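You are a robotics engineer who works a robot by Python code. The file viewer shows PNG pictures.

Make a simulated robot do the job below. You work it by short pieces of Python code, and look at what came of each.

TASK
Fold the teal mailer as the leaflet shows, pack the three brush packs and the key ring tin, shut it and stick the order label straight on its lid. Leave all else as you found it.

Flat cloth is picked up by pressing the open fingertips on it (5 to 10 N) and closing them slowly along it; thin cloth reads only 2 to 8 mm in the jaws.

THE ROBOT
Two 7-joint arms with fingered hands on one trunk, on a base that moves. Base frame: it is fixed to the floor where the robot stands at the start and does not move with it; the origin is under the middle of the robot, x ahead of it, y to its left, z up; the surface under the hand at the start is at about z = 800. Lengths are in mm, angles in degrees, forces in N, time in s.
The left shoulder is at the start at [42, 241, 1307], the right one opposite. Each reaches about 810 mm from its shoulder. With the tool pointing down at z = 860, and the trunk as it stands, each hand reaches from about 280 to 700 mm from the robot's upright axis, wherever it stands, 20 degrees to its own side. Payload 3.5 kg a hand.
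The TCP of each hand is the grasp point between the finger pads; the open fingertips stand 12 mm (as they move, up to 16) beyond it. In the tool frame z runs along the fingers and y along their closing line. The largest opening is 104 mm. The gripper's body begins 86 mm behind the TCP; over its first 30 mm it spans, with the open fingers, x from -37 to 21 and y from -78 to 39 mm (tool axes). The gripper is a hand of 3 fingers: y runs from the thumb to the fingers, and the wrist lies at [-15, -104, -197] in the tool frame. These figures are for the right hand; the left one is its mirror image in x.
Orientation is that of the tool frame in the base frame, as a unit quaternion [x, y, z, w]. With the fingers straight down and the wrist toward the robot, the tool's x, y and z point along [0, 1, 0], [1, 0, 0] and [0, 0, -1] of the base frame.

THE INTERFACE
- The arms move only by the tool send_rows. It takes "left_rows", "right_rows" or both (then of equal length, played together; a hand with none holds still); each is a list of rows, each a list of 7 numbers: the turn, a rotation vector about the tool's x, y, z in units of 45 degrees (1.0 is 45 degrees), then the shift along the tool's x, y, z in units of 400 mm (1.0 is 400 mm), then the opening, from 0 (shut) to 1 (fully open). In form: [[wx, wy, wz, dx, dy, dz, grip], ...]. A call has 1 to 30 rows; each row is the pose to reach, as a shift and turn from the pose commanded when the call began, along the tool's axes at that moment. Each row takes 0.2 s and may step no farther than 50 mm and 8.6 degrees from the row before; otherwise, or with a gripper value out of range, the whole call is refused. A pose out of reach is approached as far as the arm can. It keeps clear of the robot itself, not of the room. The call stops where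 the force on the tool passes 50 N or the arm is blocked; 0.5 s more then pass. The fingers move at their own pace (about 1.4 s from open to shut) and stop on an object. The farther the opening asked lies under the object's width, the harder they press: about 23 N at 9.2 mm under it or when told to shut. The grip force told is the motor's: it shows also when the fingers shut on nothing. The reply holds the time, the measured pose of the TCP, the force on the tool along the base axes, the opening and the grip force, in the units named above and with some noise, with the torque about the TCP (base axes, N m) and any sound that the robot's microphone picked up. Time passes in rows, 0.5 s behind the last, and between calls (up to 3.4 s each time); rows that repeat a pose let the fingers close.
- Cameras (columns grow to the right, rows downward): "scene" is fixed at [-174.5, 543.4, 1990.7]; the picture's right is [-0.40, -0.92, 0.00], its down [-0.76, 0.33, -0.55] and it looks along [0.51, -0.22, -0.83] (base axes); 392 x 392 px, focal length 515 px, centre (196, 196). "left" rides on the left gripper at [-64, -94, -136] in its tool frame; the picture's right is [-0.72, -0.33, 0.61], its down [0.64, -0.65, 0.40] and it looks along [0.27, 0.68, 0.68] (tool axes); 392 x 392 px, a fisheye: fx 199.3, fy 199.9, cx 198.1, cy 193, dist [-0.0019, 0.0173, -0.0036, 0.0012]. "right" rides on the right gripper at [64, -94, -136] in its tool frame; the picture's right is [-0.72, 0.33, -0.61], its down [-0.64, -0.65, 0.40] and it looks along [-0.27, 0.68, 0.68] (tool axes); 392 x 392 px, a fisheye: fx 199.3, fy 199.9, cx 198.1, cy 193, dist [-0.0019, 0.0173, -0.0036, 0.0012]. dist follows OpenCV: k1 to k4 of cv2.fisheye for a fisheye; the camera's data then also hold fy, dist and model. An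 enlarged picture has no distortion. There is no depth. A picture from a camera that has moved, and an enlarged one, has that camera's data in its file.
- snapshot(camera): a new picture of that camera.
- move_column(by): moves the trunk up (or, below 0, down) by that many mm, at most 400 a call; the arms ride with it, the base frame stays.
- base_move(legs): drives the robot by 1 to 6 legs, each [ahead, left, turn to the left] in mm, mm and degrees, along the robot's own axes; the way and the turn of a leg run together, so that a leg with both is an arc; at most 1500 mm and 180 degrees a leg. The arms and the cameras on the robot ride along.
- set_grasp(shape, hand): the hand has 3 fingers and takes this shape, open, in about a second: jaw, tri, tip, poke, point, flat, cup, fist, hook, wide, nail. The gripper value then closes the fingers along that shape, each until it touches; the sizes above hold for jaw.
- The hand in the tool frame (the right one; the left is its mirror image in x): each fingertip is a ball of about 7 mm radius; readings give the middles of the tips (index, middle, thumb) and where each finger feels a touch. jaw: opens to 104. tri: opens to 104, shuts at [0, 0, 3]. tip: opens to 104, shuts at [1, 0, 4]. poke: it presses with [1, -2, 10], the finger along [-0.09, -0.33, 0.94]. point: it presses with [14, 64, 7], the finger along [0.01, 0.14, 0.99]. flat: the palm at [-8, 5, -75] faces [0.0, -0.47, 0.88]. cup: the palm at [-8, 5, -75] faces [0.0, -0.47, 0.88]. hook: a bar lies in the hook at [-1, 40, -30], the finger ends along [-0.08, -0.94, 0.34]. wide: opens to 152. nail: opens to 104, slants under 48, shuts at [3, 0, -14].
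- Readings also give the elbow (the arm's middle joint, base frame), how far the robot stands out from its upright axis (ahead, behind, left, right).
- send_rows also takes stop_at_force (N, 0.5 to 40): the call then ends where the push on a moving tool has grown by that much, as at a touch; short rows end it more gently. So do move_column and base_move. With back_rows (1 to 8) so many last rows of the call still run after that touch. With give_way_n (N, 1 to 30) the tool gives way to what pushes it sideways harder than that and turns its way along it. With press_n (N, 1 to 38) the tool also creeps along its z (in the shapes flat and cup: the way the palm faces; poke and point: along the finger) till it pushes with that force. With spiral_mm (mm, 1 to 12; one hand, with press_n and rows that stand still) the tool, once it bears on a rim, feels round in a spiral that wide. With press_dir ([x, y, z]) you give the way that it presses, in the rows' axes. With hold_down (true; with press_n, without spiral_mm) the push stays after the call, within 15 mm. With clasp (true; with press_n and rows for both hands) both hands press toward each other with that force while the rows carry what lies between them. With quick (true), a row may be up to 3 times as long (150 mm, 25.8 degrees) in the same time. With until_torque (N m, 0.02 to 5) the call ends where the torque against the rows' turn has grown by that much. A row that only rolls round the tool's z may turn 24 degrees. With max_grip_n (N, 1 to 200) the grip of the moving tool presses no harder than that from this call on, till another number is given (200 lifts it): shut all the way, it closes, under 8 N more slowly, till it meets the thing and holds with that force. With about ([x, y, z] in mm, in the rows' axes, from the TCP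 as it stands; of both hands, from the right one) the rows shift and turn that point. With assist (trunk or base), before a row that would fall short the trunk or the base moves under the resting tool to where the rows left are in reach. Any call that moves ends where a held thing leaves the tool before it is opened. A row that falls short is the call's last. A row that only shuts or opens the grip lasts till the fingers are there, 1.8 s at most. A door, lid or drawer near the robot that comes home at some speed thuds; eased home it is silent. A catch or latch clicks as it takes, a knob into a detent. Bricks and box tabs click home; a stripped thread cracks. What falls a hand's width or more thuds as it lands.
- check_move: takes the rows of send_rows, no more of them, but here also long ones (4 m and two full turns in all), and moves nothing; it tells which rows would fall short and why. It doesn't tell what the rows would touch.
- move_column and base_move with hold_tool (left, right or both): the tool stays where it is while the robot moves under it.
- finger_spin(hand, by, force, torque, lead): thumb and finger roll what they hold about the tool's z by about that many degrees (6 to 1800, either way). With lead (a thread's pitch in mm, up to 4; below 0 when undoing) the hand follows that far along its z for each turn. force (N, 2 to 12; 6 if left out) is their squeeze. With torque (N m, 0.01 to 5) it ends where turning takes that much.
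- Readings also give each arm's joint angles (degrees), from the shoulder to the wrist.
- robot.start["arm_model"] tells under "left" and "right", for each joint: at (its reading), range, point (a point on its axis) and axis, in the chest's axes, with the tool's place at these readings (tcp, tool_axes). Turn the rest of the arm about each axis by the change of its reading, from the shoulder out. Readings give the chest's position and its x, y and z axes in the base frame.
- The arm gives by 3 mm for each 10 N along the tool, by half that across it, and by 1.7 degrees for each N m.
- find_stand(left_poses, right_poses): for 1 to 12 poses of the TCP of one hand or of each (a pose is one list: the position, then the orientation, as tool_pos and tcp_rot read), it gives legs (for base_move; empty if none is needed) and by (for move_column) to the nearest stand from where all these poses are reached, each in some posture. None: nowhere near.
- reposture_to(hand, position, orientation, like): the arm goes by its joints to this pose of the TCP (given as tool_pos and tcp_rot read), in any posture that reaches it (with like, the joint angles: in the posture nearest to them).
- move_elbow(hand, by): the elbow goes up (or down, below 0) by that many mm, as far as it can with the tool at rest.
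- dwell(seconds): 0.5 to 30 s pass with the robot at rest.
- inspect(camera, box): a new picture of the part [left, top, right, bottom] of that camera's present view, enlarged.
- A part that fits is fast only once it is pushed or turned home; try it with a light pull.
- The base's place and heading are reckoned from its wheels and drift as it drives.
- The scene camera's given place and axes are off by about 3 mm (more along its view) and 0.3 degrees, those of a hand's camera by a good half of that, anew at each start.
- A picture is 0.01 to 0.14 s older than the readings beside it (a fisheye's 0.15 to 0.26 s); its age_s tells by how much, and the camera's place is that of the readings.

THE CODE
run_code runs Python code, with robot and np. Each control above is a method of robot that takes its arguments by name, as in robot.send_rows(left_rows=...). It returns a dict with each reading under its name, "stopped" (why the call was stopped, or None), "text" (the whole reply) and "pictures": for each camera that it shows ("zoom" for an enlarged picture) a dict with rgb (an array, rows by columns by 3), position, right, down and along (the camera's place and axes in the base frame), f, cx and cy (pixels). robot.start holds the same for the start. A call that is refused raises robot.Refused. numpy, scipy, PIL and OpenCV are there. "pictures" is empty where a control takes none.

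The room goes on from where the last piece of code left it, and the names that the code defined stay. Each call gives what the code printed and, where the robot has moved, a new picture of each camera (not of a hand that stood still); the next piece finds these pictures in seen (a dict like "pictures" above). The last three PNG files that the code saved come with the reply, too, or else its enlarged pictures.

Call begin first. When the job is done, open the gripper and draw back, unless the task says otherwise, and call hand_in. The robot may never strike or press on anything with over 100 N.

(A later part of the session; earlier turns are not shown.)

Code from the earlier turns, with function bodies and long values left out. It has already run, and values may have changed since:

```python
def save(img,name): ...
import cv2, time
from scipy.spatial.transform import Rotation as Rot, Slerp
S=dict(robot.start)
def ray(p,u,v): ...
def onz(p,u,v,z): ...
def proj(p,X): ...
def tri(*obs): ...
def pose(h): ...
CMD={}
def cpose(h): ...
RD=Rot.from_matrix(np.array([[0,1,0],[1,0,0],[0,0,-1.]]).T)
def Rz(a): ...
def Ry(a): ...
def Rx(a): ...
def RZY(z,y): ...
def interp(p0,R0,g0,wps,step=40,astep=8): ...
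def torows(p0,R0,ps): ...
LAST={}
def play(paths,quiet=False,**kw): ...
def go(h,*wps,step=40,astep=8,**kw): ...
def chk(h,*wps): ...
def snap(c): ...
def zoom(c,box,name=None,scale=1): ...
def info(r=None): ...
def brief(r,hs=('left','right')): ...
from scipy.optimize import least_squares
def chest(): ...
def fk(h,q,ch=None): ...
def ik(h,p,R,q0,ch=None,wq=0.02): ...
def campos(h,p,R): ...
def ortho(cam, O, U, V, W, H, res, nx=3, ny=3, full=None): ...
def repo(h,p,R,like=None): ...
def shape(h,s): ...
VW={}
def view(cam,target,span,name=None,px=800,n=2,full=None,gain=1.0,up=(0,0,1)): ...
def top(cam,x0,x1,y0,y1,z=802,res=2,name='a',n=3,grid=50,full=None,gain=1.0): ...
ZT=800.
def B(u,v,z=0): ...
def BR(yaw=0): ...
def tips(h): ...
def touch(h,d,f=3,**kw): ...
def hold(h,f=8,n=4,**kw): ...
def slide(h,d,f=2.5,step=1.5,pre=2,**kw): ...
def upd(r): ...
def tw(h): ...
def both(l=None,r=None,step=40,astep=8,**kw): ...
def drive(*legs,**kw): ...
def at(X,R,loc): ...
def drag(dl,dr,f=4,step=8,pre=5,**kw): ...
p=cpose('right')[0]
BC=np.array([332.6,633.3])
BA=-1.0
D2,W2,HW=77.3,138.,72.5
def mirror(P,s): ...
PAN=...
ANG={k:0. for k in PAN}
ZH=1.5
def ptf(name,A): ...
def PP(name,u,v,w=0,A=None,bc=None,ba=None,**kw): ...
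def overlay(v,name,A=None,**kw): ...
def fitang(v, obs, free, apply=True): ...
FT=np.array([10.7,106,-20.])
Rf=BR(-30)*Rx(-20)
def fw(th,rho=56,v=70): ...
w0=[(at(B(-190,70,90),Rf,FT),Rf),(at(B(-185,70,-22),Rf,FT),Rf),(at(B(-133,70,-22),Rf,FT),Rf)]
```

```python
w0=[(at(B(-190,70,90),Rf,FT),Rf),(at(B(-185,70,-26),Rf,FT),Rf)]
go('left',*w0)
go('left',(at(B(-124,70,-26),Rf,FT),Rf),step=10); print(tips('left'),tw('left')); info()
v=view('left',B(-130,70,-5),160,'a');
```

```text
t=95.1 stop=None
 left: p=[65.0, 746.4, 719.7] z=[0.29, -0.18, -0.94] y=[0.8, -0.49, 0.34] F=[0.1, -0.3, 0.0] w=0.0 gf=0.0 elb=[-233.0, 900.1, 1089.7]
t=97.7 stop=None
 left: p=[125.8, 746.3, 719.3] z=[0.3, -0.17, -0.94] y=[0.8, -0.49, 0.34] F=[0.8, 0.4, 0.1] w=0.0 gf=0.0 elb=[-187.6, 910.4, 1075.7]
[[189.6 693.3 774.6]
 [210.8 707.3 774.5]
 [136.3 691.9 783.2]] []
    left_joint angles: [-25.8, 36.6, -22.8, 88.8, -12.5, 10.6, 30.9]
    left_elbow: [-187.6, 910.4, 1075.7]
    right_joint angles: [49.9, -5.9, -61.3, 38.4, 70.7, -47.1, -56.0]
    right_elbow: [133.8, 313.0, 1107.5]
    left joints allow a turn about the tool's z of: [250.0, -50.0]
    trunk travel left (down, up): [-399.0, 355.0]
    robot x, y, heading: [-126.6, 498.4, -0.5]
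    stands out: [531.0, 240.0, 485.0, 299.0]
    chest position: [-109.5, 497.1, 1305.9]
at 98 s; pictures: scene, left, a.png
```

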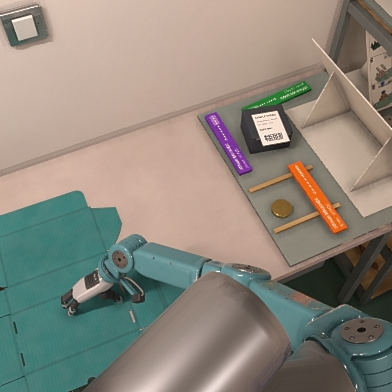

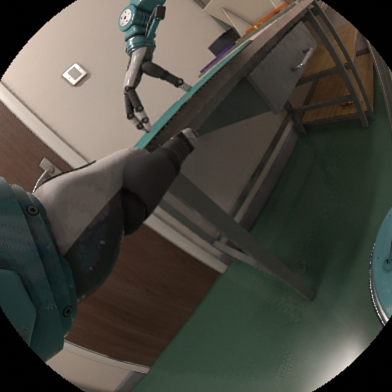

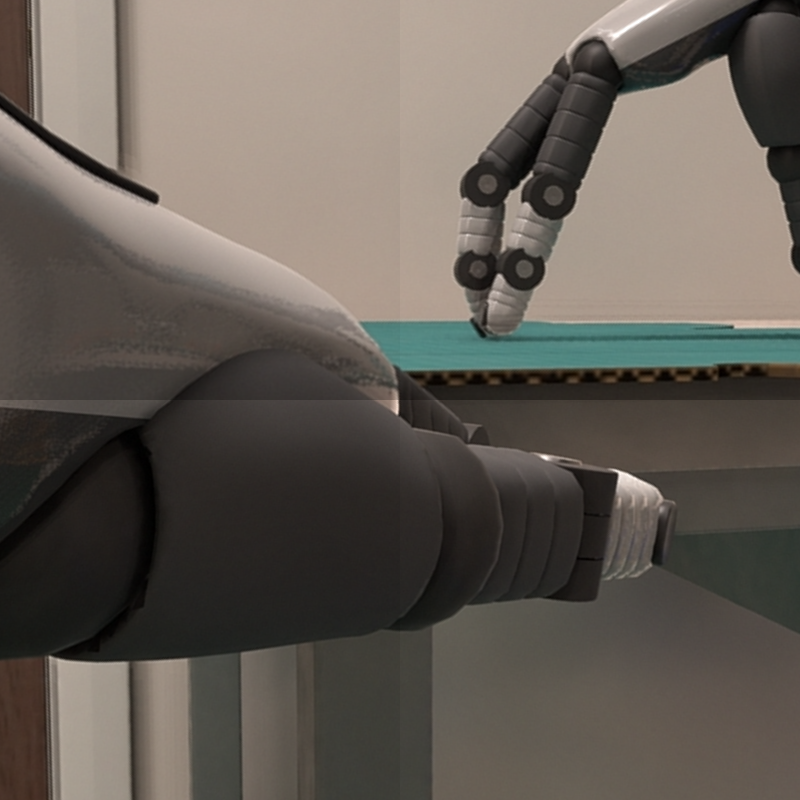

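```python
def arc(h,fn,ths,R,loc,**kw): return go(h,*[(at(fn(t),R,loc),R) for t in ths],**kw)
r=arc('left',lambda t:fw(t,48),[-10,-5,0,5,10,15,20,25,30,30,30,30],Rf,FT,step=6); print(tips('left')[1],tw('left'))
v=view('right',B(-110,40,30),260,px=700);overlay(v,'a',dict(ANG,F=30))
r=arc('left',lambda t:fw(t,52),[35,40,45,50,55,60,65,70,70,70,70],Rf,FT,step=6); print(tips('left')[1],tw('left'))
v=view('right',B(-110,40,30),260,px=700);overlay(v,'b',dict(ANG,F=70))
```

```text
t=101.1 stop=None
 left: p=[125.3, 745.2, 762.0] z=[0.29, -0.18, -0.94] y=[0.81, -0.48, 0.34] F=[-1.6, 1.5, -3.7] w=0.0 gf=0.0 elb=[-193.9, 934.3, 1095.9]
[209.2 707.4 820.3] [None, [192.9, 719.8, 842.8], None]
t=104.7 stop=None
 left: p=[143.0, 745.3, 792.7] z=[0.29, -0.17, -0.94] y=[0.81, -0.49, 0.34] F=[-3.9, 1.6, -4.6] w=0.0 gf=0.0 elb=[-186.3, 950.5, 1110.5]
[228.5 706.5 845.9] [None, [231.9, 709.0, 853.7], None]
at 105 s; pictures: scene, right, left, a.png, b.png
```

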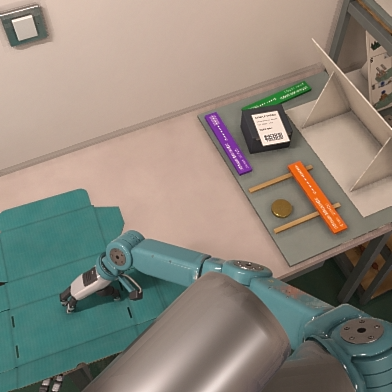

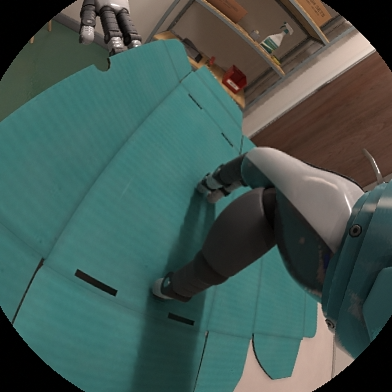

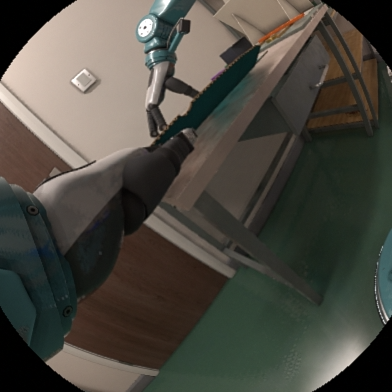

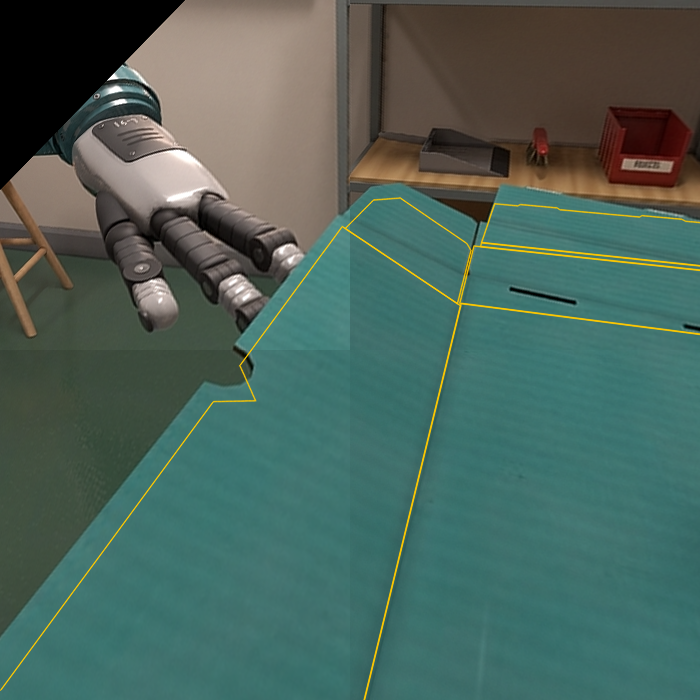

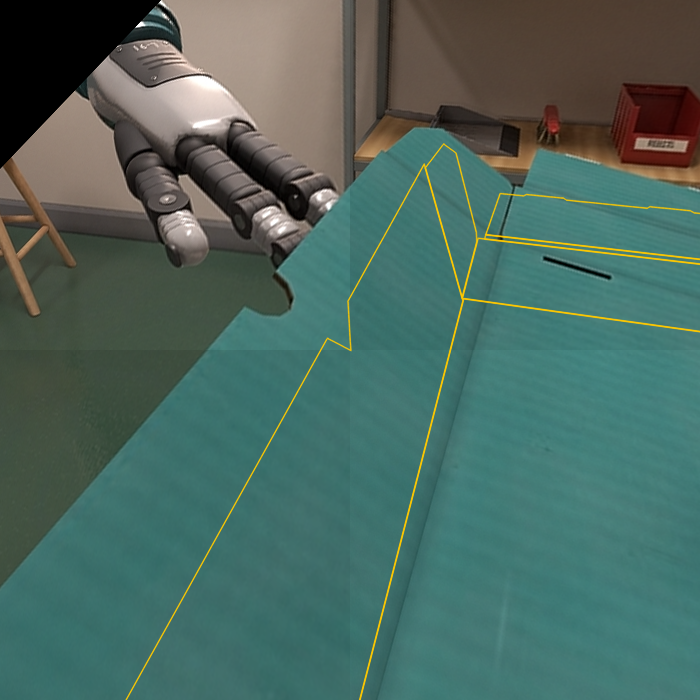

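```python
brief(LAST['r'])
r=go('left',(at(fw(40,52),Rf,FT),Rf),(at(B(-135,70,-10),Rf,FT),Rf),(at(B(-140,70,-26),Rf,FT),Rf),step=8); brief(r); print(tips('right'))
v=view('right',B(-60,40,30),360,px=900);overlay(v,'a');VW['a']=v
```

```text
t=104.7 stop=None
 left: p=[143.0, 745.3, 792.7] z=[0.29, -0.17, -0.94] y=[0.81, -0.49, 0.34] F=[-3.9, 1.6, -4.6] w=0.0 gf=0.0 elb=[-186.3, 950.5, 1110.5]
 right: p=[351.9, 575.6, 823.3] z=[0.0, 0.0, -1.0] y=[0.19, 0.98, 0.0] F=[3.8, 0.3, 11.5] w=93.8 gf=0.1 elb=[138.2, 309.5, 1110.6]
t=109.9 stop=None
 left: p=[111.3, 745.5, 721.3] z=[0.3, -0.18, -0.94] y=[0.8, -0.49, 0.34] F=[-1.2, -1.0, -0.5] w=0.0 gf=0.1 elb=[-201.3, 907.0, 1080.1]
t=109.9 stop=None
 left: p=[111.3, 745.5, 721.3] z=[0.3, -0.18, -0.94] y=[0.8, -0.49, 0.34] F=[-1.2, -1.0, -0.5] w=0.0 gf=0.1 elb=[-201.3, 907.0, 1080.1]
 right: p=[348.3, 574.8, 812.8] z=[0.0, 0.02, -1.0] y=[0.18, 0.98, 0.02] F=[-0.8, -1.7, 10.2] w=98.0 gf=0.1 elb=[135.0, 312.5, 1111.6]
[[353.2 634.6 810.9]
 [369.6 630.8 809.9]
 [337.9 516.  810.1]]
at 110 s; pictures: scene, right, left, a.png
```

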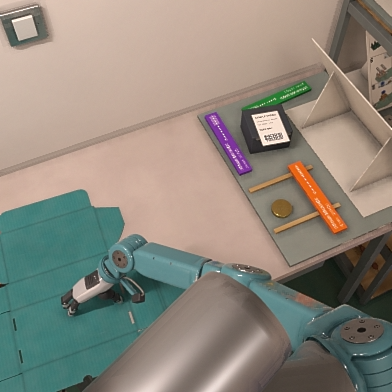

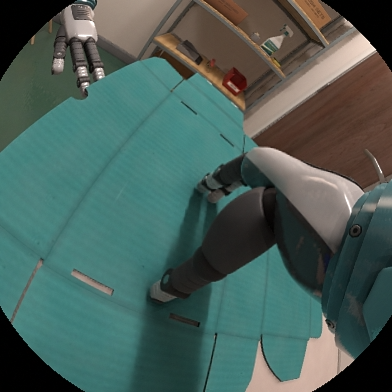

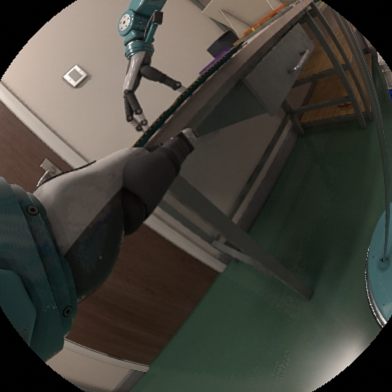

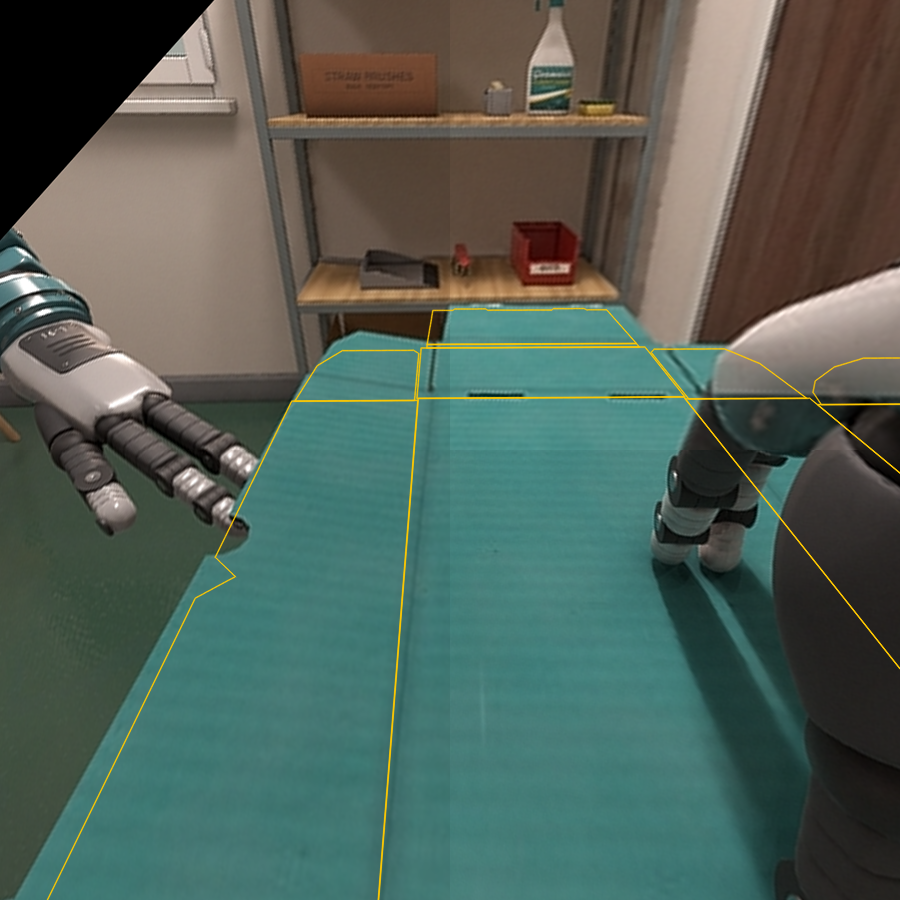

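```python
def column(by,**kw):
    r=upd(robot.move_column(by=by,**kw)); LAST['r']=r; CMD.clear(); brief(r); print(r['chest position']); return r
pl=cpose('left')[0];pr=cpose('right')[0]
go('left',(pl+[-45,0,0],),(pl+[-45,30,170],),quiet=True)
go('right',(pr+[0,0,20],),(pr+[0,-90,170],),quiet=True)
drive([0,110,0]); 
go('left',(cpose('left')[0]+[120,0,110],BR(-30)),quiet=True)
column(-80); info()
top('right',150,620,330,950,res=1.7,name='a',n=3);
```

```text
t=116.9 stop=None
 left: p=[66.5, 884.1, 889.2] z=[0.29, -0.18, -0.94] y=[0.8, -0.49, 0.34] F=[-0.1, 0.6, -0.6] w=0.0 gf=0.1 elb=[-99.4, 1148.4, 1263.5]
 right: p=[348.4, 594.1, 978.4] z=[-0.01, -0.0, -1.0] y=[0.18, 0.98, -0.0] F=[1.1, -0.8, 0.7] w=98.6 gf=0.0 elb=[155.2, 283.7, 1145.8]
[-128.9, 606.5, 0.0]
t=119.9 stop=None
 left: p=[186.4, 884.7, 914.5] z=[-0.02, -0.0, -1.0] y=[0.86, -0.51, -0.01] F=[1.3, 0.5, 0.2] w=0.0 gf=0.1 elb=[113.4, 1030.9, 1379.1]
 right: p=[348.1, 594.8, 899.8] z=[-0.01, -0.0, -1.0] y=[0.18, 0.98, -0.0] F=[0.1, 0.0, -0.4] w=98.6 gf=0.0 elb=[154.3, 292.3, 1037.2]
[-92.2, 607.5, 1226.1]
    left_joint angles: [-36.3, 144.1, -16.8, 143.8, 141.2, 35.7, -33.6]
    left_elbow: [113.4, 1030.9, 1379.1]
    right_joint angles: [54.1, 18.3, -52.2, 89.2, 65.8, -73.7, -28.8]
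    right_elbow: [154.3, 292.3, 1037.2]
    trunk travel left (down, up): [-320.0, 434.0]
    robot x, y, heading: [-128.9, 606.8, 0.0]
    stands out: [533.0, 240.0, 498.0, 388.0]
    chest position: [-92.2, 607.5, 1226.1]
at 120 s; pictures: scene, right, left, a.png
```

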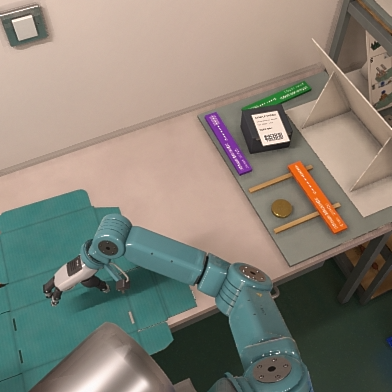

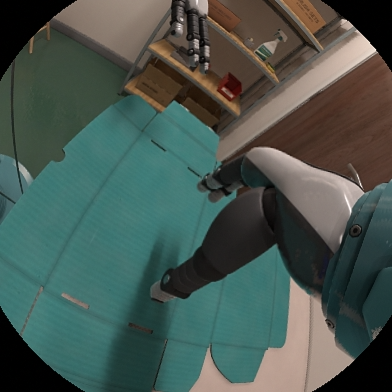

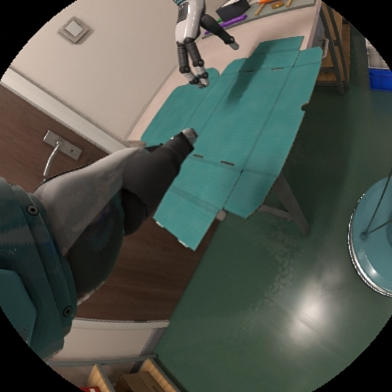

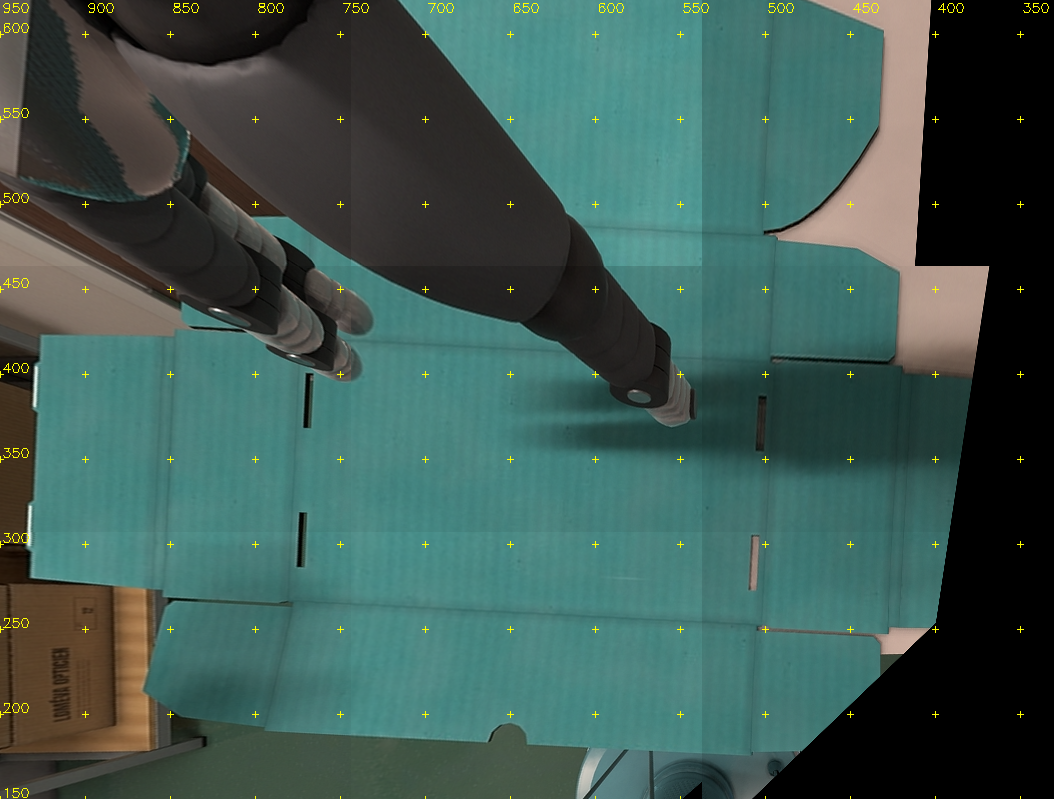

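```python
BC=np.array([336.6,637.5]);BA=-2.85;ANG['F']=10
go('right',(B(0,15,50),BR(88)),(B(0,15,17),BR(88)))
hold('right',22,n=8); print(tips('right'),S['right_joint angles'])
Rf=BR(-30)*Rx(-20)
QLF=[-25.8, 36.6, -22.8, 88.8, -12.5, 10.6, 30.9]
p=at(B(-190,60,60),Rf,FT); print(p)
print(ik('left',p,Rf,QLF)); print(ik('left',at(B(-125,35,-26),Rf,FT),Rf,QLF));print(ik('left',at(fw(125,58,35),Rf,FT),Rf,QLF))
```

```text
t=121.0 stop=None
 right: p=[336.1, 653.5, 817.0] z=[0.0, 0.0, -1.0] y=[0.08, 1.0, 0.0] F=[1.0, 0.6, -0.5] w=98.6 gf=0.1 elb=[147.7, 347.5, 1013.8]
t=123.1 stop=None
 right: p=[336.9, 654.1, 813.1] z=[0.01, 0.04, -1.0] y=[0.09, 1.0, 0.04] F=[-1.9, -6.2, 21.3] w=99.9 gf=0.0 elb=[144.9, 345.5, 1014.2]
[[336.4 714.2 812.5]
 [353.3 711.1 809.9]
 [331.8 594.8 809.4]] [49.1, 8.5, -56.9, 72.9, 63.8, -62.0, -42.5]
[ 66.1 748.2 805. ]
(array([-48.9,  36.2, -20.5, 136.3, -20. , -18.1,  25. ]), np.float64(0.006711134659071268), np.float64(0.0024884138649904327))
(array([-26.6,  29.3, -30.4, 114.1, -17. , -15.6,  24.9]), np.float64(0.004387759435571095), np.float64(0.0021829003248358186))
(array([-11.3,  36.4, -34.5, 126.5,  -2.6, -35.2,  23.7]), np.float64(0.007289578793039806), np.float64(0.0038861554490821487))
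at 123 s; pictures: scene, right
```

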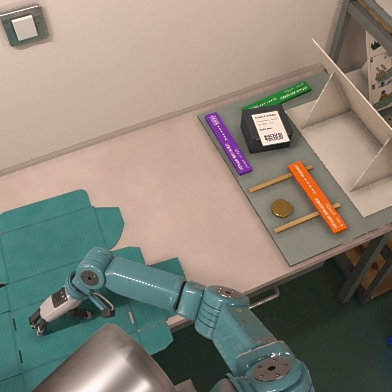

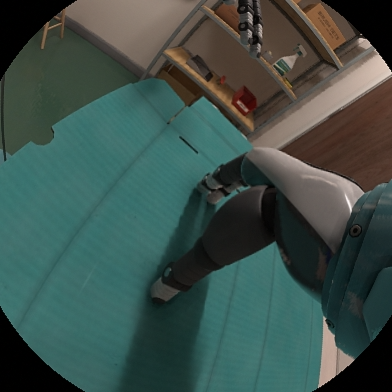

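```python
q=ik('left',np.array([150,830,860.]),Rf,QLF)[0];print(q)
repo('left',[150,830,860.],Rf,q)
w0=[(at(B(-190,45,70),Rf,FT),Rf),(at(B(-185,35,-20),Rf,FT),Rf)]
chk('left',*w0)
```

```text
[-45.8  60.   -2.4 141.   -0.6 -20.8  37.2]
t=126.5 stop=None
 left: p=[150.1, 830.7, 860.4] z=[0.29, -0.19, -0.94] y=[0.79, -0.51, 0.34] F=[0.2, 0.1, 1.0] w=0.0 gf=0.1 elb=[-174.7, 1108.6, 1106.0]
    [-46.8, 59.4, -1.1, 141.6, 1.4, -20.9, 34.9]
every row is in reach
left fingertips at the last pose, as now bent (base frame): [[132.0, 668.0, 780.0], [154.0, 681.0, 780.0], [79.0, 667.0, 788.0]]
at 127 s; pictures: scene, left
```

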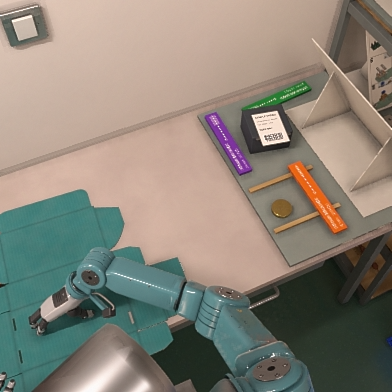

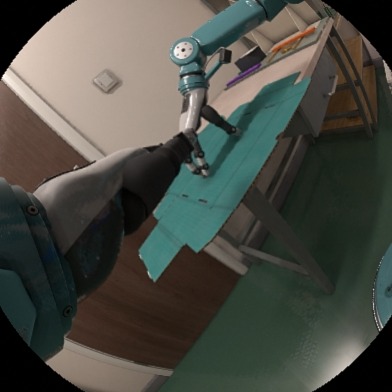

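```python
go('left',*w0,quiet=True)
go('left',(at(B(-128,35,-18),Rf,FT),Rf),step=12,quiet=True)
r=arc('left',lambda t:fw(t,52,35),[0,8,16,24,32,40,48,56,56,56],Rf,FT,step=8,quiet=True); brief(r); print(tips('left')[1],tw('left'))
v=view('right',B(-110,60,30),260,px=600);overlay(v,'a',dict(ANG,F=56))
r=arc('left',lambda t:fw(t,58,35),[64,72,80,88,96,96,96],Rf,FT,step=8,quiet=True); brief(r); print(tips('left')[1],tw('left'))
v=view('right',B(-70,60,30),260,px=600);overlay(v,'b',dict(ANG,F=96))
```

```text
t=132.7 stop=None
 left: p=[138.4, 718.3, 783.0] z=[0.28, -0.17, -0.94] y=[0.79, -0.51, 0.33] F=[-3.7, 1.2, -6.8] w=0.0 gf=0.0 elb=[-187.0, 1005.3, 996.4]
 right: p=[339.2, 655.3, 810.0] z=[0.02, 0.05, -1.0] y=[0.08, 1.0, 0.05] F=[-1.6, -4.9, 22.0] w=101.9 gf=0.0 elb=[143.7, 345.1, 1008.2]
[221.3 677.3 833.7] [None, [226.0, 678.9, 840.7], None]
t=135.6 stop=None
 left: p=[172.9, 714.8, 805.5] z=[0.29, -0.18, -0.94] y=[0.78, -0.52, 0.34] F=[-3.4, 0.1, -1.4] w=0.0 gf=0.0 elb=[-153.2, 1014.8, 984.8]
 right: p=[339.5, 655.6, 809.7] z=[0.02, 0.05, -1.0] y=[0.09, 1.0, 0.05] F=[-0.8, -3.1, 20.8] w=101.8 gf=0.1 elb=[143.3, 346.8, 1010.3]
[257.8 672.2 861.6] [None, [265.5, 671.1, 864.1], None]
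at 136 s; pictures: scene, left, a.png, b.png
```

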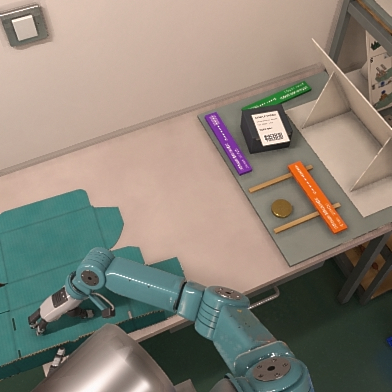

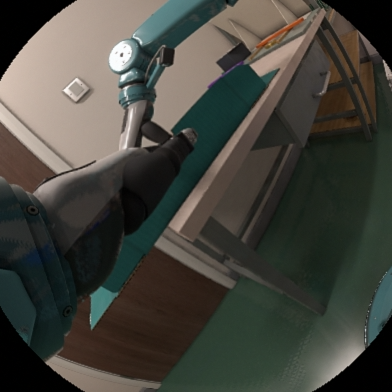

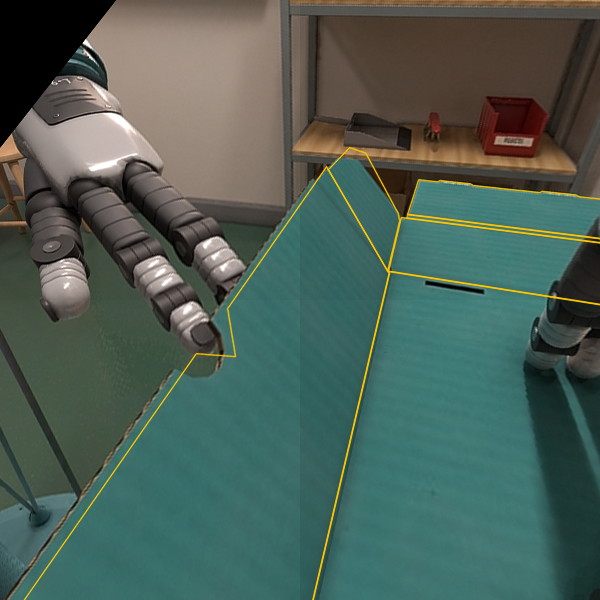

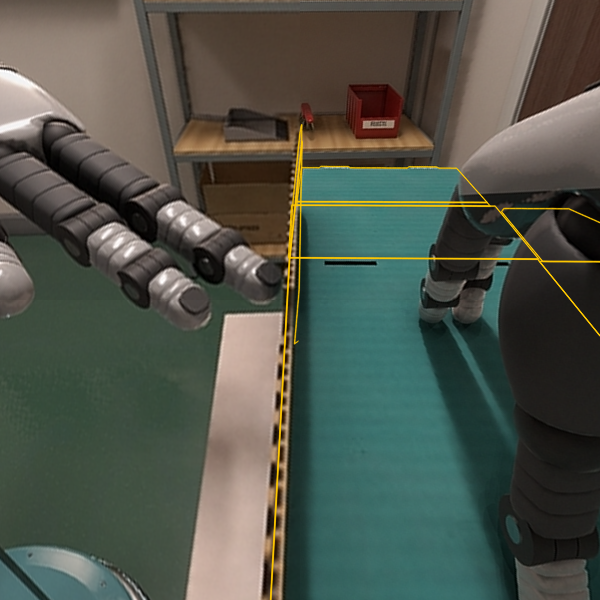

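```python
r=arc('left',lambda t:fw(t,56,35),[104,110,116,116],Rf,FT,step=8,quiet=True); brief(r); print(tips('left')[1],tw('left'))
v=view('right',B(-70,60,30),260,px=600);overlay(v,'a',dict(ANG,F=116));VW['a']=v
r=arc('left',lambda t:fw(t,56,35),[100,85,70,55,55],Rf,FT,step=15,quiet=True); brief(r); print(tips('left')[1],tw('left'))
v=view('right',B(-70,60,30),260,px=600);overlay(v,'b',dict(ANG,F=90));VW['b']=v
```

```text
t=136.9 stop=None
 left: p=[191.5, 714.0, 802.4] z=[0.29, -0.19, -0.94] y=[0.78, -0.52, 0.35] F=[-5.0, -1.8, -1.5] w=0.0 gf=0.1 elb=[-137.7, 1010.5, 977.2]
 right: p=[339.6, 655.7, 809.9] z=[0.02, 0.05, -1.0] y=[0.09, 0.99, 0.05] F=[0.0, -3.4, 21.2] w=101.9 gf=0.1 elb=[143.3, 346.8, 1010.3]
[274.6 672.2 858.3] [None, [282.6, 671.0, 860.2], None]
t=138.5 stop=None
 left: p=[138.4, 718.9, 787.1] z=[0.29, -0.18, -0.94] y=[0.79, -0.51, 0.34] F=[-0.2, 0.2, 0.5] w=0.0 gf=0.1 elb=[-193.4, 1006.6, 992.5]
 right: p=[339.5, 656.8, 810.9] z=[0.02, 0.05, -1.0] y=[0.08, 1.0, 0.05] F=[0.8, -1.8, 20.7] w=101.9 gf=0.1 elb=[143.3, 346.8, 1010.3]
[222.8 676.5 841.1] []
at 138 s; pictures: scene, left, a.png, b.png
```

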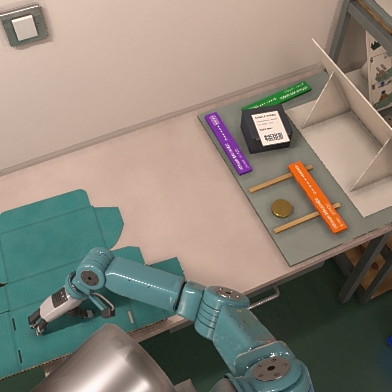

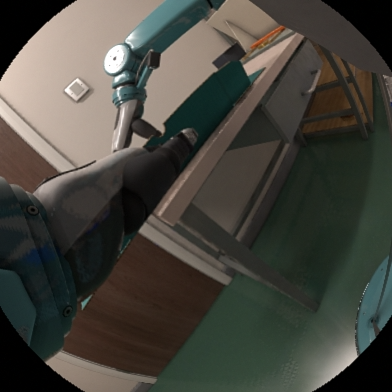

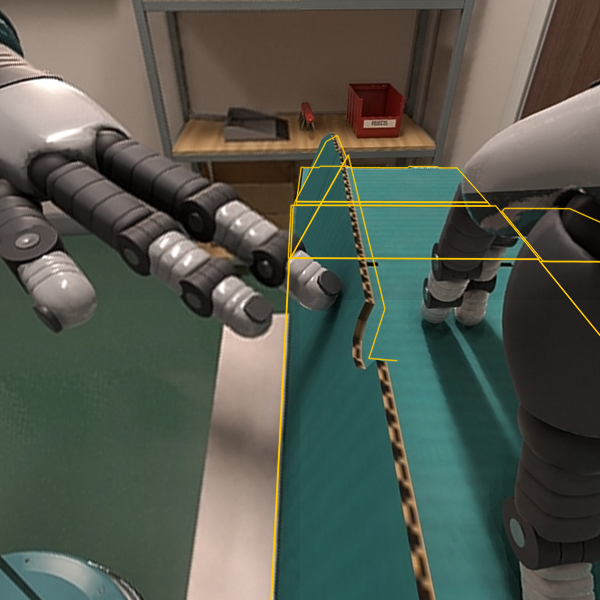

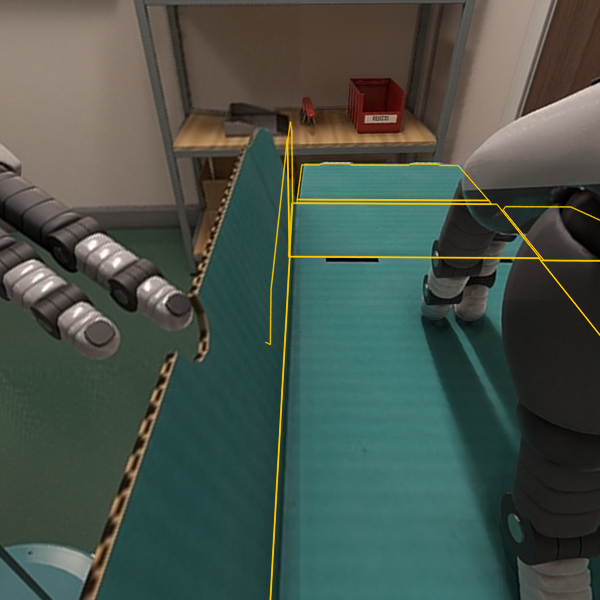

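```python
fitang(VW['a'],[('F',-149.8,10,369,304),('F',-149.8,-10,381,362)],['F'])
fitang(VW['b'],[('F',-149.8,10,194,293),('F',-149.8,-10,171,354)],['F'])
```

```text
{'F': np.float64(112.4)} res [0.5 1.6]
{'F': np.float64(72.3)} res [1.8 1. ]
at 138 s; pictures: none, as the robot has not moved
```

```python
r=arc('left',lambda t:fw(t,56,35),[70,85,100,112,120,127,133,133],Rf,FT,step=15,quiet=True); brief(r); print(tips('left')[1],tw('left'))
v=view('right',B(-70,60,30),260,px=600);overlay(v,'a',dict(ANG,F=130));VW['a']=v
r=arc('left',lambda t:fw(t,56,35),[120,105,90,75,65,65],Rf,FT,step=15,quiet=True); brief(r); print(tips('left')[1],tw('left'))
v=view('right',B(-70,60,30),260,px=600);overlay(v,'b',dict(ANG,F=90));VW['b']=v
```

```text
t=140.6 stop=None
 left: p=[208.3, 715.9, 794.3] z=[0.3, -0.19, -0.94] y=[0.78, -0.52, 0.35] F=[-4.2, 0.1, 0.2] w=0.0 gf=0.0 elb=[-124.1, 1009.5, 972.3]
 right: p=[339.4, 656.9, 810.9] z=[0.02, 0.05, -1.0] y=[0.09, 1.0, 0.05] F=[0.6, -1.7, 21.1] w=101.8 gf=0.1 elb=[145.1, 347.4, 1012.7]
[291.9 674.5 858.1] [None, [300.1, 672.6, 858.3], None]
t=142.1 stop=None
 left: p=[147.2, 718.1, 792.7] z=[0.29, -0.18, -0.94] y=[0.79, -0.51, 0.34] F=[0.9, -0.2, 0.1] w=0.0 gf=0.0 elb=[-183.4, 1008.8, 993.5]
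 right: p=[339.4, 657.0, 811.0] z=[0.02, 0.05, -1.0] y=[0.09, 1.0, 0.05] F=[-1.1, -2.8, 21.1] w=101.9 gf=0.1 elb=[145.1, 347.4, 1012.7]
[230.5 677.1 846.5] []
at 142 s; pictures: scene, left, a.png, b.png
```

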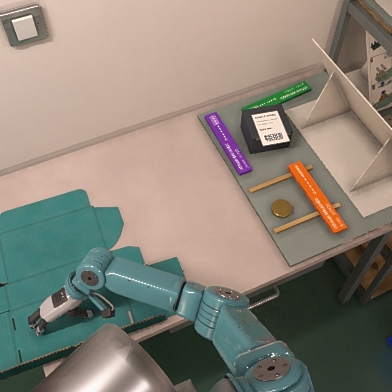

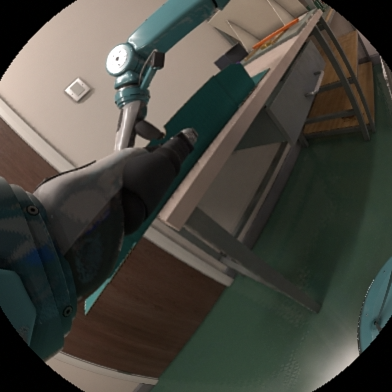

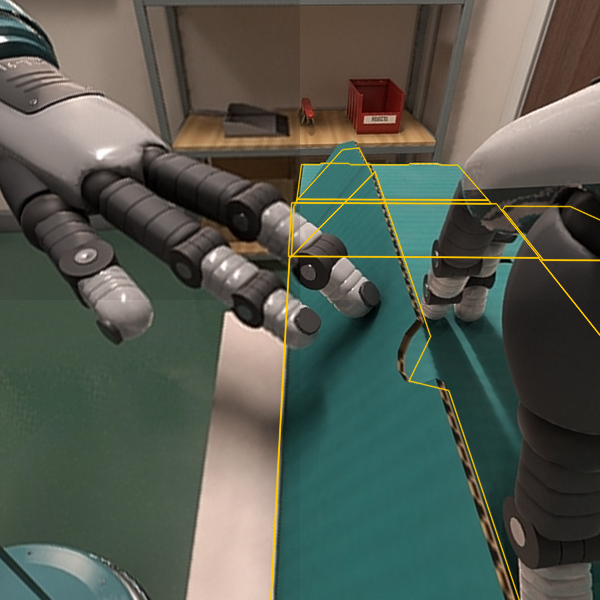

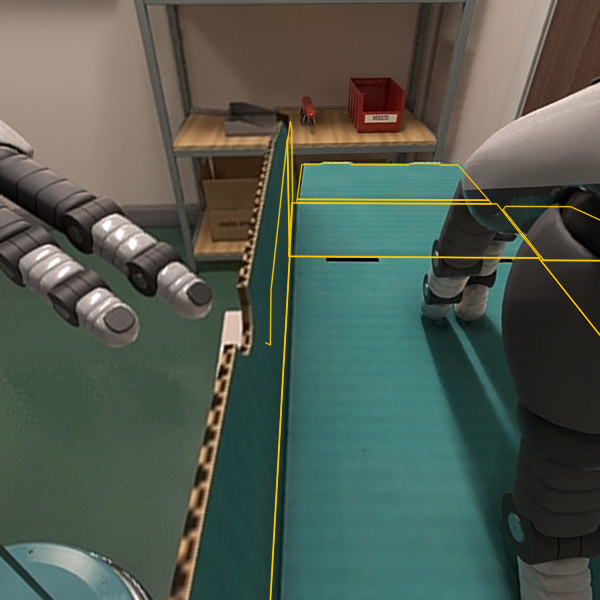

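```python
fitang(VW['a'],[('F',-149.8,10,421,323),('F',-149.8,-10,441,383)],['F'])
fitang(VW['b'],[('F',-149.8,10,247,287),('F',-149.8,-10,234,348)],['F'])
r=arc('left',lambda t:fw(t,55,35),[80,95,110,120,127,133,139,139],Rf,FT,step=15,quiet=True); brief(r); print(tips('left')[1],tw('left'))
r=arc('left',lambda t:fw(t,56,35),[120,105,90,75,65,65],Rf,FT,step=15,quiet=True); 
v=view('right',B(-70,60,30),260,px=800);overlay(v,'b',dict(ANG,F=90));VW['b']=v
```

```text
{'F': np.float64(126.3)} res [1.9 1. ]
{'F': np.float64(84.5)} res [1.2 1.1]
t=144.1 stop=None
 left: p=[213.2, 714.4, 790.7] z=[0.3, -0.19, -0.93] y=[0.78, -0.52, 0.36] F=[-5.6, -0.2, 3.0] w=0.0 gf=0.2 elb=[-121.0, 1009.7, 974.8]
 right: p=[339.2, 657.1, 810.8] z=[0.02, 0.05, -1.0] y=[0.09, 1.0, 0.05] F=[0.7, -1.8, 21.1] w=101.4 gf=0.0 elb=[142.3, 347.4, 1011.9]
[295.9 671.7 845.5] [None, [299.0, 672.2, 842.4], None]
at 146 s; pictures: scene, b.png
```

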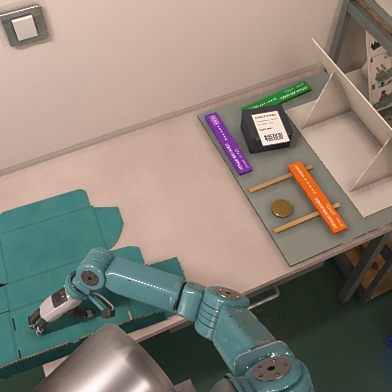

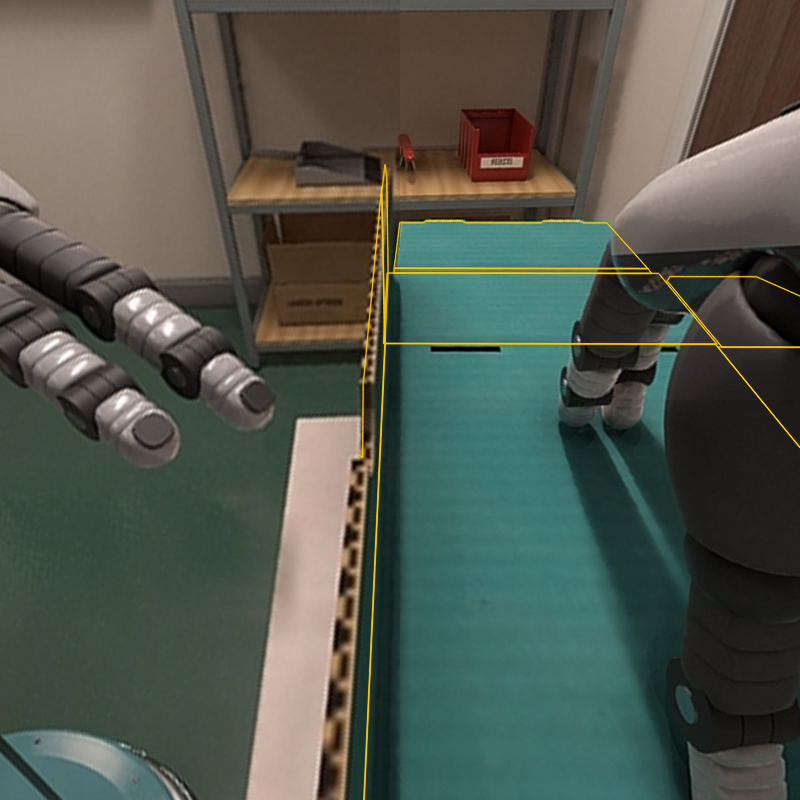

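```python
ANG['F']=89
JF={'left':np.array([2.4,59,3.]),'right':np.array([-2.4,59,3.])}
def lidpose(K,lag,u=235,v=152,off=-9):
    X=PP('Wl',u,v,off,K=K,L=-lag); phi=K-lag
    az=-55-25*min(max(phi,0),90)/90+BA
    n=Rz(BA).apply([np.sin(np.radians(phi)),0,-np.cos(np.radians(phi))])
    R=RZY([np.cos(np.radians(az)),np.sin(np.radians(az)),0],n)
    return at(X,R,JF['left']),R
c,C=chest()
for dx,dy in((70,110),(90,130),(60,60)):
    ch=(c+[dx,dy,0],C); print(dx,dy)
    q=np.array([30,30,0,90,0,-60,-100.])
    for K,lag in((0,0),(40,20),(80,20),(110,20),(135,20)):
        p,R=lidpose(K,lag); q,e,ea=ik('left',p,R,q,ch); print('  ',K,q,round(e,1),round(ea,1),fk('left',q,ch)[2][3])
    R=BR(20);p=at(B(-35,50,10),R,JF['right']); q,e,ea=ik('right',p,R,[20,30,-30,120,30,-90,10],ch); print('  R',q,e,fk('right',q,ch)[2][3])
```

```text
70 110
   0 [  71.6   25.5 -101.6   57.7  -35.1   18.5  -75. ] 0.1 0.0 [ 254.5 1061.3 1100.2]
   40 [  92.6   31.7 -125.3   85.6  -31.6   -4.5  -77.8] 0.0 0.0 [ 265.9 1095.4 1190.2]
   80 [  96.8   40.3 -136.   115.4  -42.3  -42.4 -113.3] 0.0 0.0 [ 242.  1136.7 1205.7]
   110 [  84.7   42.2 -142.5  115.6  -74.8  -64.5 -128.1] 0.0 0.0 [ 224.5 1146.8 1154.6]
   135 [  68.3   36.3 -142.7  101.3  -92.9  -84.1 -143.7] 0.0 0.0 [ 211.7 1121.7 1085.2]
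  R [  1.3  15.5 -49.1 128.4 -14.2 -82.3  33. ] 0.005898075296805737 [-11.6 417.3 927. ]
90 130
   0 [  76.3   25.4 -111.8   65.2  -21.3   10.3  -81.5] 0.0 0.0 [ 281.7 1081.9 1117. ]
   40 [  93.9   30.3 -127.3   90.7  -19.8  -10.1  -87.9] 0.0 0.0 [ 289.6 1109.2 1195.4]
   80 [  95.4   37.9 -135.3  118.9  -38.2  -47.3 -118.1] 0.0 0.0 [ 268.7 1146.4 1200. ]
   110 [  83.1   39.  -142.9  118.5  -71.6  -68.2 -133.5] 0.0 0.0 [ 252.5 1153.3 1146.1]
   135 [  67.2   33.  -144.   103.6  -90.8  -86.3 -148.8] 0.0 0.0 [ 236.4 1127.2 1076.3]
  R [ -3.6  19.2 -47.7 132.8 -14.9 -80.8  32.6] 0.006414520386916847 [-15.5 418.1 933.1]
60 60
   0 [ 66.3  28.9 -88.8  52.8 -43.6  28.1 -76.7] 0.0 0.0 [ 229.4 1027.7 1085.6]
   40 [  84.2   40.5 -111.3   82.7  -59.7    6.5  -60.8] 0.0 0.0 [ 227.9 1082.4 1162.3]
   80 [  92.9   51.5 -129.8  113.2  -51.8  -31.4 -110.8] 0.0 0.0 [ 192.4 1129.5 1193.7]
   110 [  81.6   54.1 -136.3  113.   -87.   -55.4 -119.5] 0.0 0.0 [ 170.5 1139.7 1155.1]
   135 [  64.9   47.1 -135.4   98.8 -102.9  -78.5 -135.1] 0.0 0.0 [ 166.2 1114.4 1092.2]
  R [  6.8   8.1 -54.8 120.7 -17.3 -84.6  36. ] 0.006008143758114437 [  4.8 407.5 922.2]
at 146 s; pictures: none, as the robot has not moved
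```

```python
pl=cpose('left')[0];pr=cpose('right')[0]
go('right',(pr+[0,0,30],),(pr+[0,0,110],),(pr+[-20,-70,130],BR(45)),quiet=True)
go('left',(pl+[-10,10,0],),(pl+[0,60,80],),(np.array([260,880,930]),BR(-45)),quiet=True); info()
shape('left','jaw')
drive([60,80,0]); info()
top('right',200,620,430,950,res=2,name='a',n=3);top('left',200,620,430,950,res=2,name='b',n=3);
```

```text
left_joint angles: [-32.7, 49.7, -19.7, 144.0, -4.6, -32.8, 29.7]
    left_elbow: [-174.7, 1070.1, 1051.1]
    left hand out of reach, approached as far as the arm can: row 4 (row 4: joint 4 at its end (1 is at the shoulder); short by 20.0 mm and 0.0 degrees)
    right_joint angles: [48.5, 18.3, -52.0, 112.0, 35.3, -87.1, 21.0]
    right_elbow: [135.4, 294.0, 1019.4]
    left joints allow a turn about the tool's z of: [230.0, 0.0]
    trunk travel left (down, up): [-320.0, 434.0]
    robot x, y, heading: [-128.9, 606.7, 0.0]
    stands out: [520.0, 240.0, 537.0, 382.0]
    chest position: [-91.3, 607.3, 1225.4]
left jaw [[-5.8, 60.0, 2.9], [11.1, 60.9, 4.4], [-8.7, -51.7, 4.1]] 100.0
t=152.5 stop=None
 left: p=[206.4, 848.1, 855.7] z=[0.29, -0.19, -0.94] y=[0.79, -0.51, 0.34] F=[0.5, -0.1, 0.7] w=103.5 gf=0.1 elb=[-115.1, 1149.6, 1048.2]
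 right: p=[378.2, 667.0, 931.4] z=[-0.02, -0.04, -1.0] y=[0.74, 0.67, -0.05] F=[0.0, -0.2, -0.4] w=101.8 gf=0.1 elb=[193.2, 370.4, 1014.2]
[-71.7, 686.6, -0.3]
    left_joint angles: [-32.8, 49.6, -19.8, 143.9, -4.7, -32.8, 29.7]
    left_elbow: [-115.1, 1149.6, 1048.2]
    right_joint angles: [48.4, 18.4, -51.9, 112.0, 35.3, -87.1, 20.9]
    right_elbow: [193.2, 370.4, 1014.2]
    trunk travel left (down, up): [-319.0, 435.0]
    robot x, y, heading: [-71.7, 686.6, -0.3]
    stands out: [520.0, 240.0, 537.0, 383.0]
    chest position: [-30.5, 685.4, 1225.5]
at 152 s; pictures: scene, right, left, a.png, b.png
```

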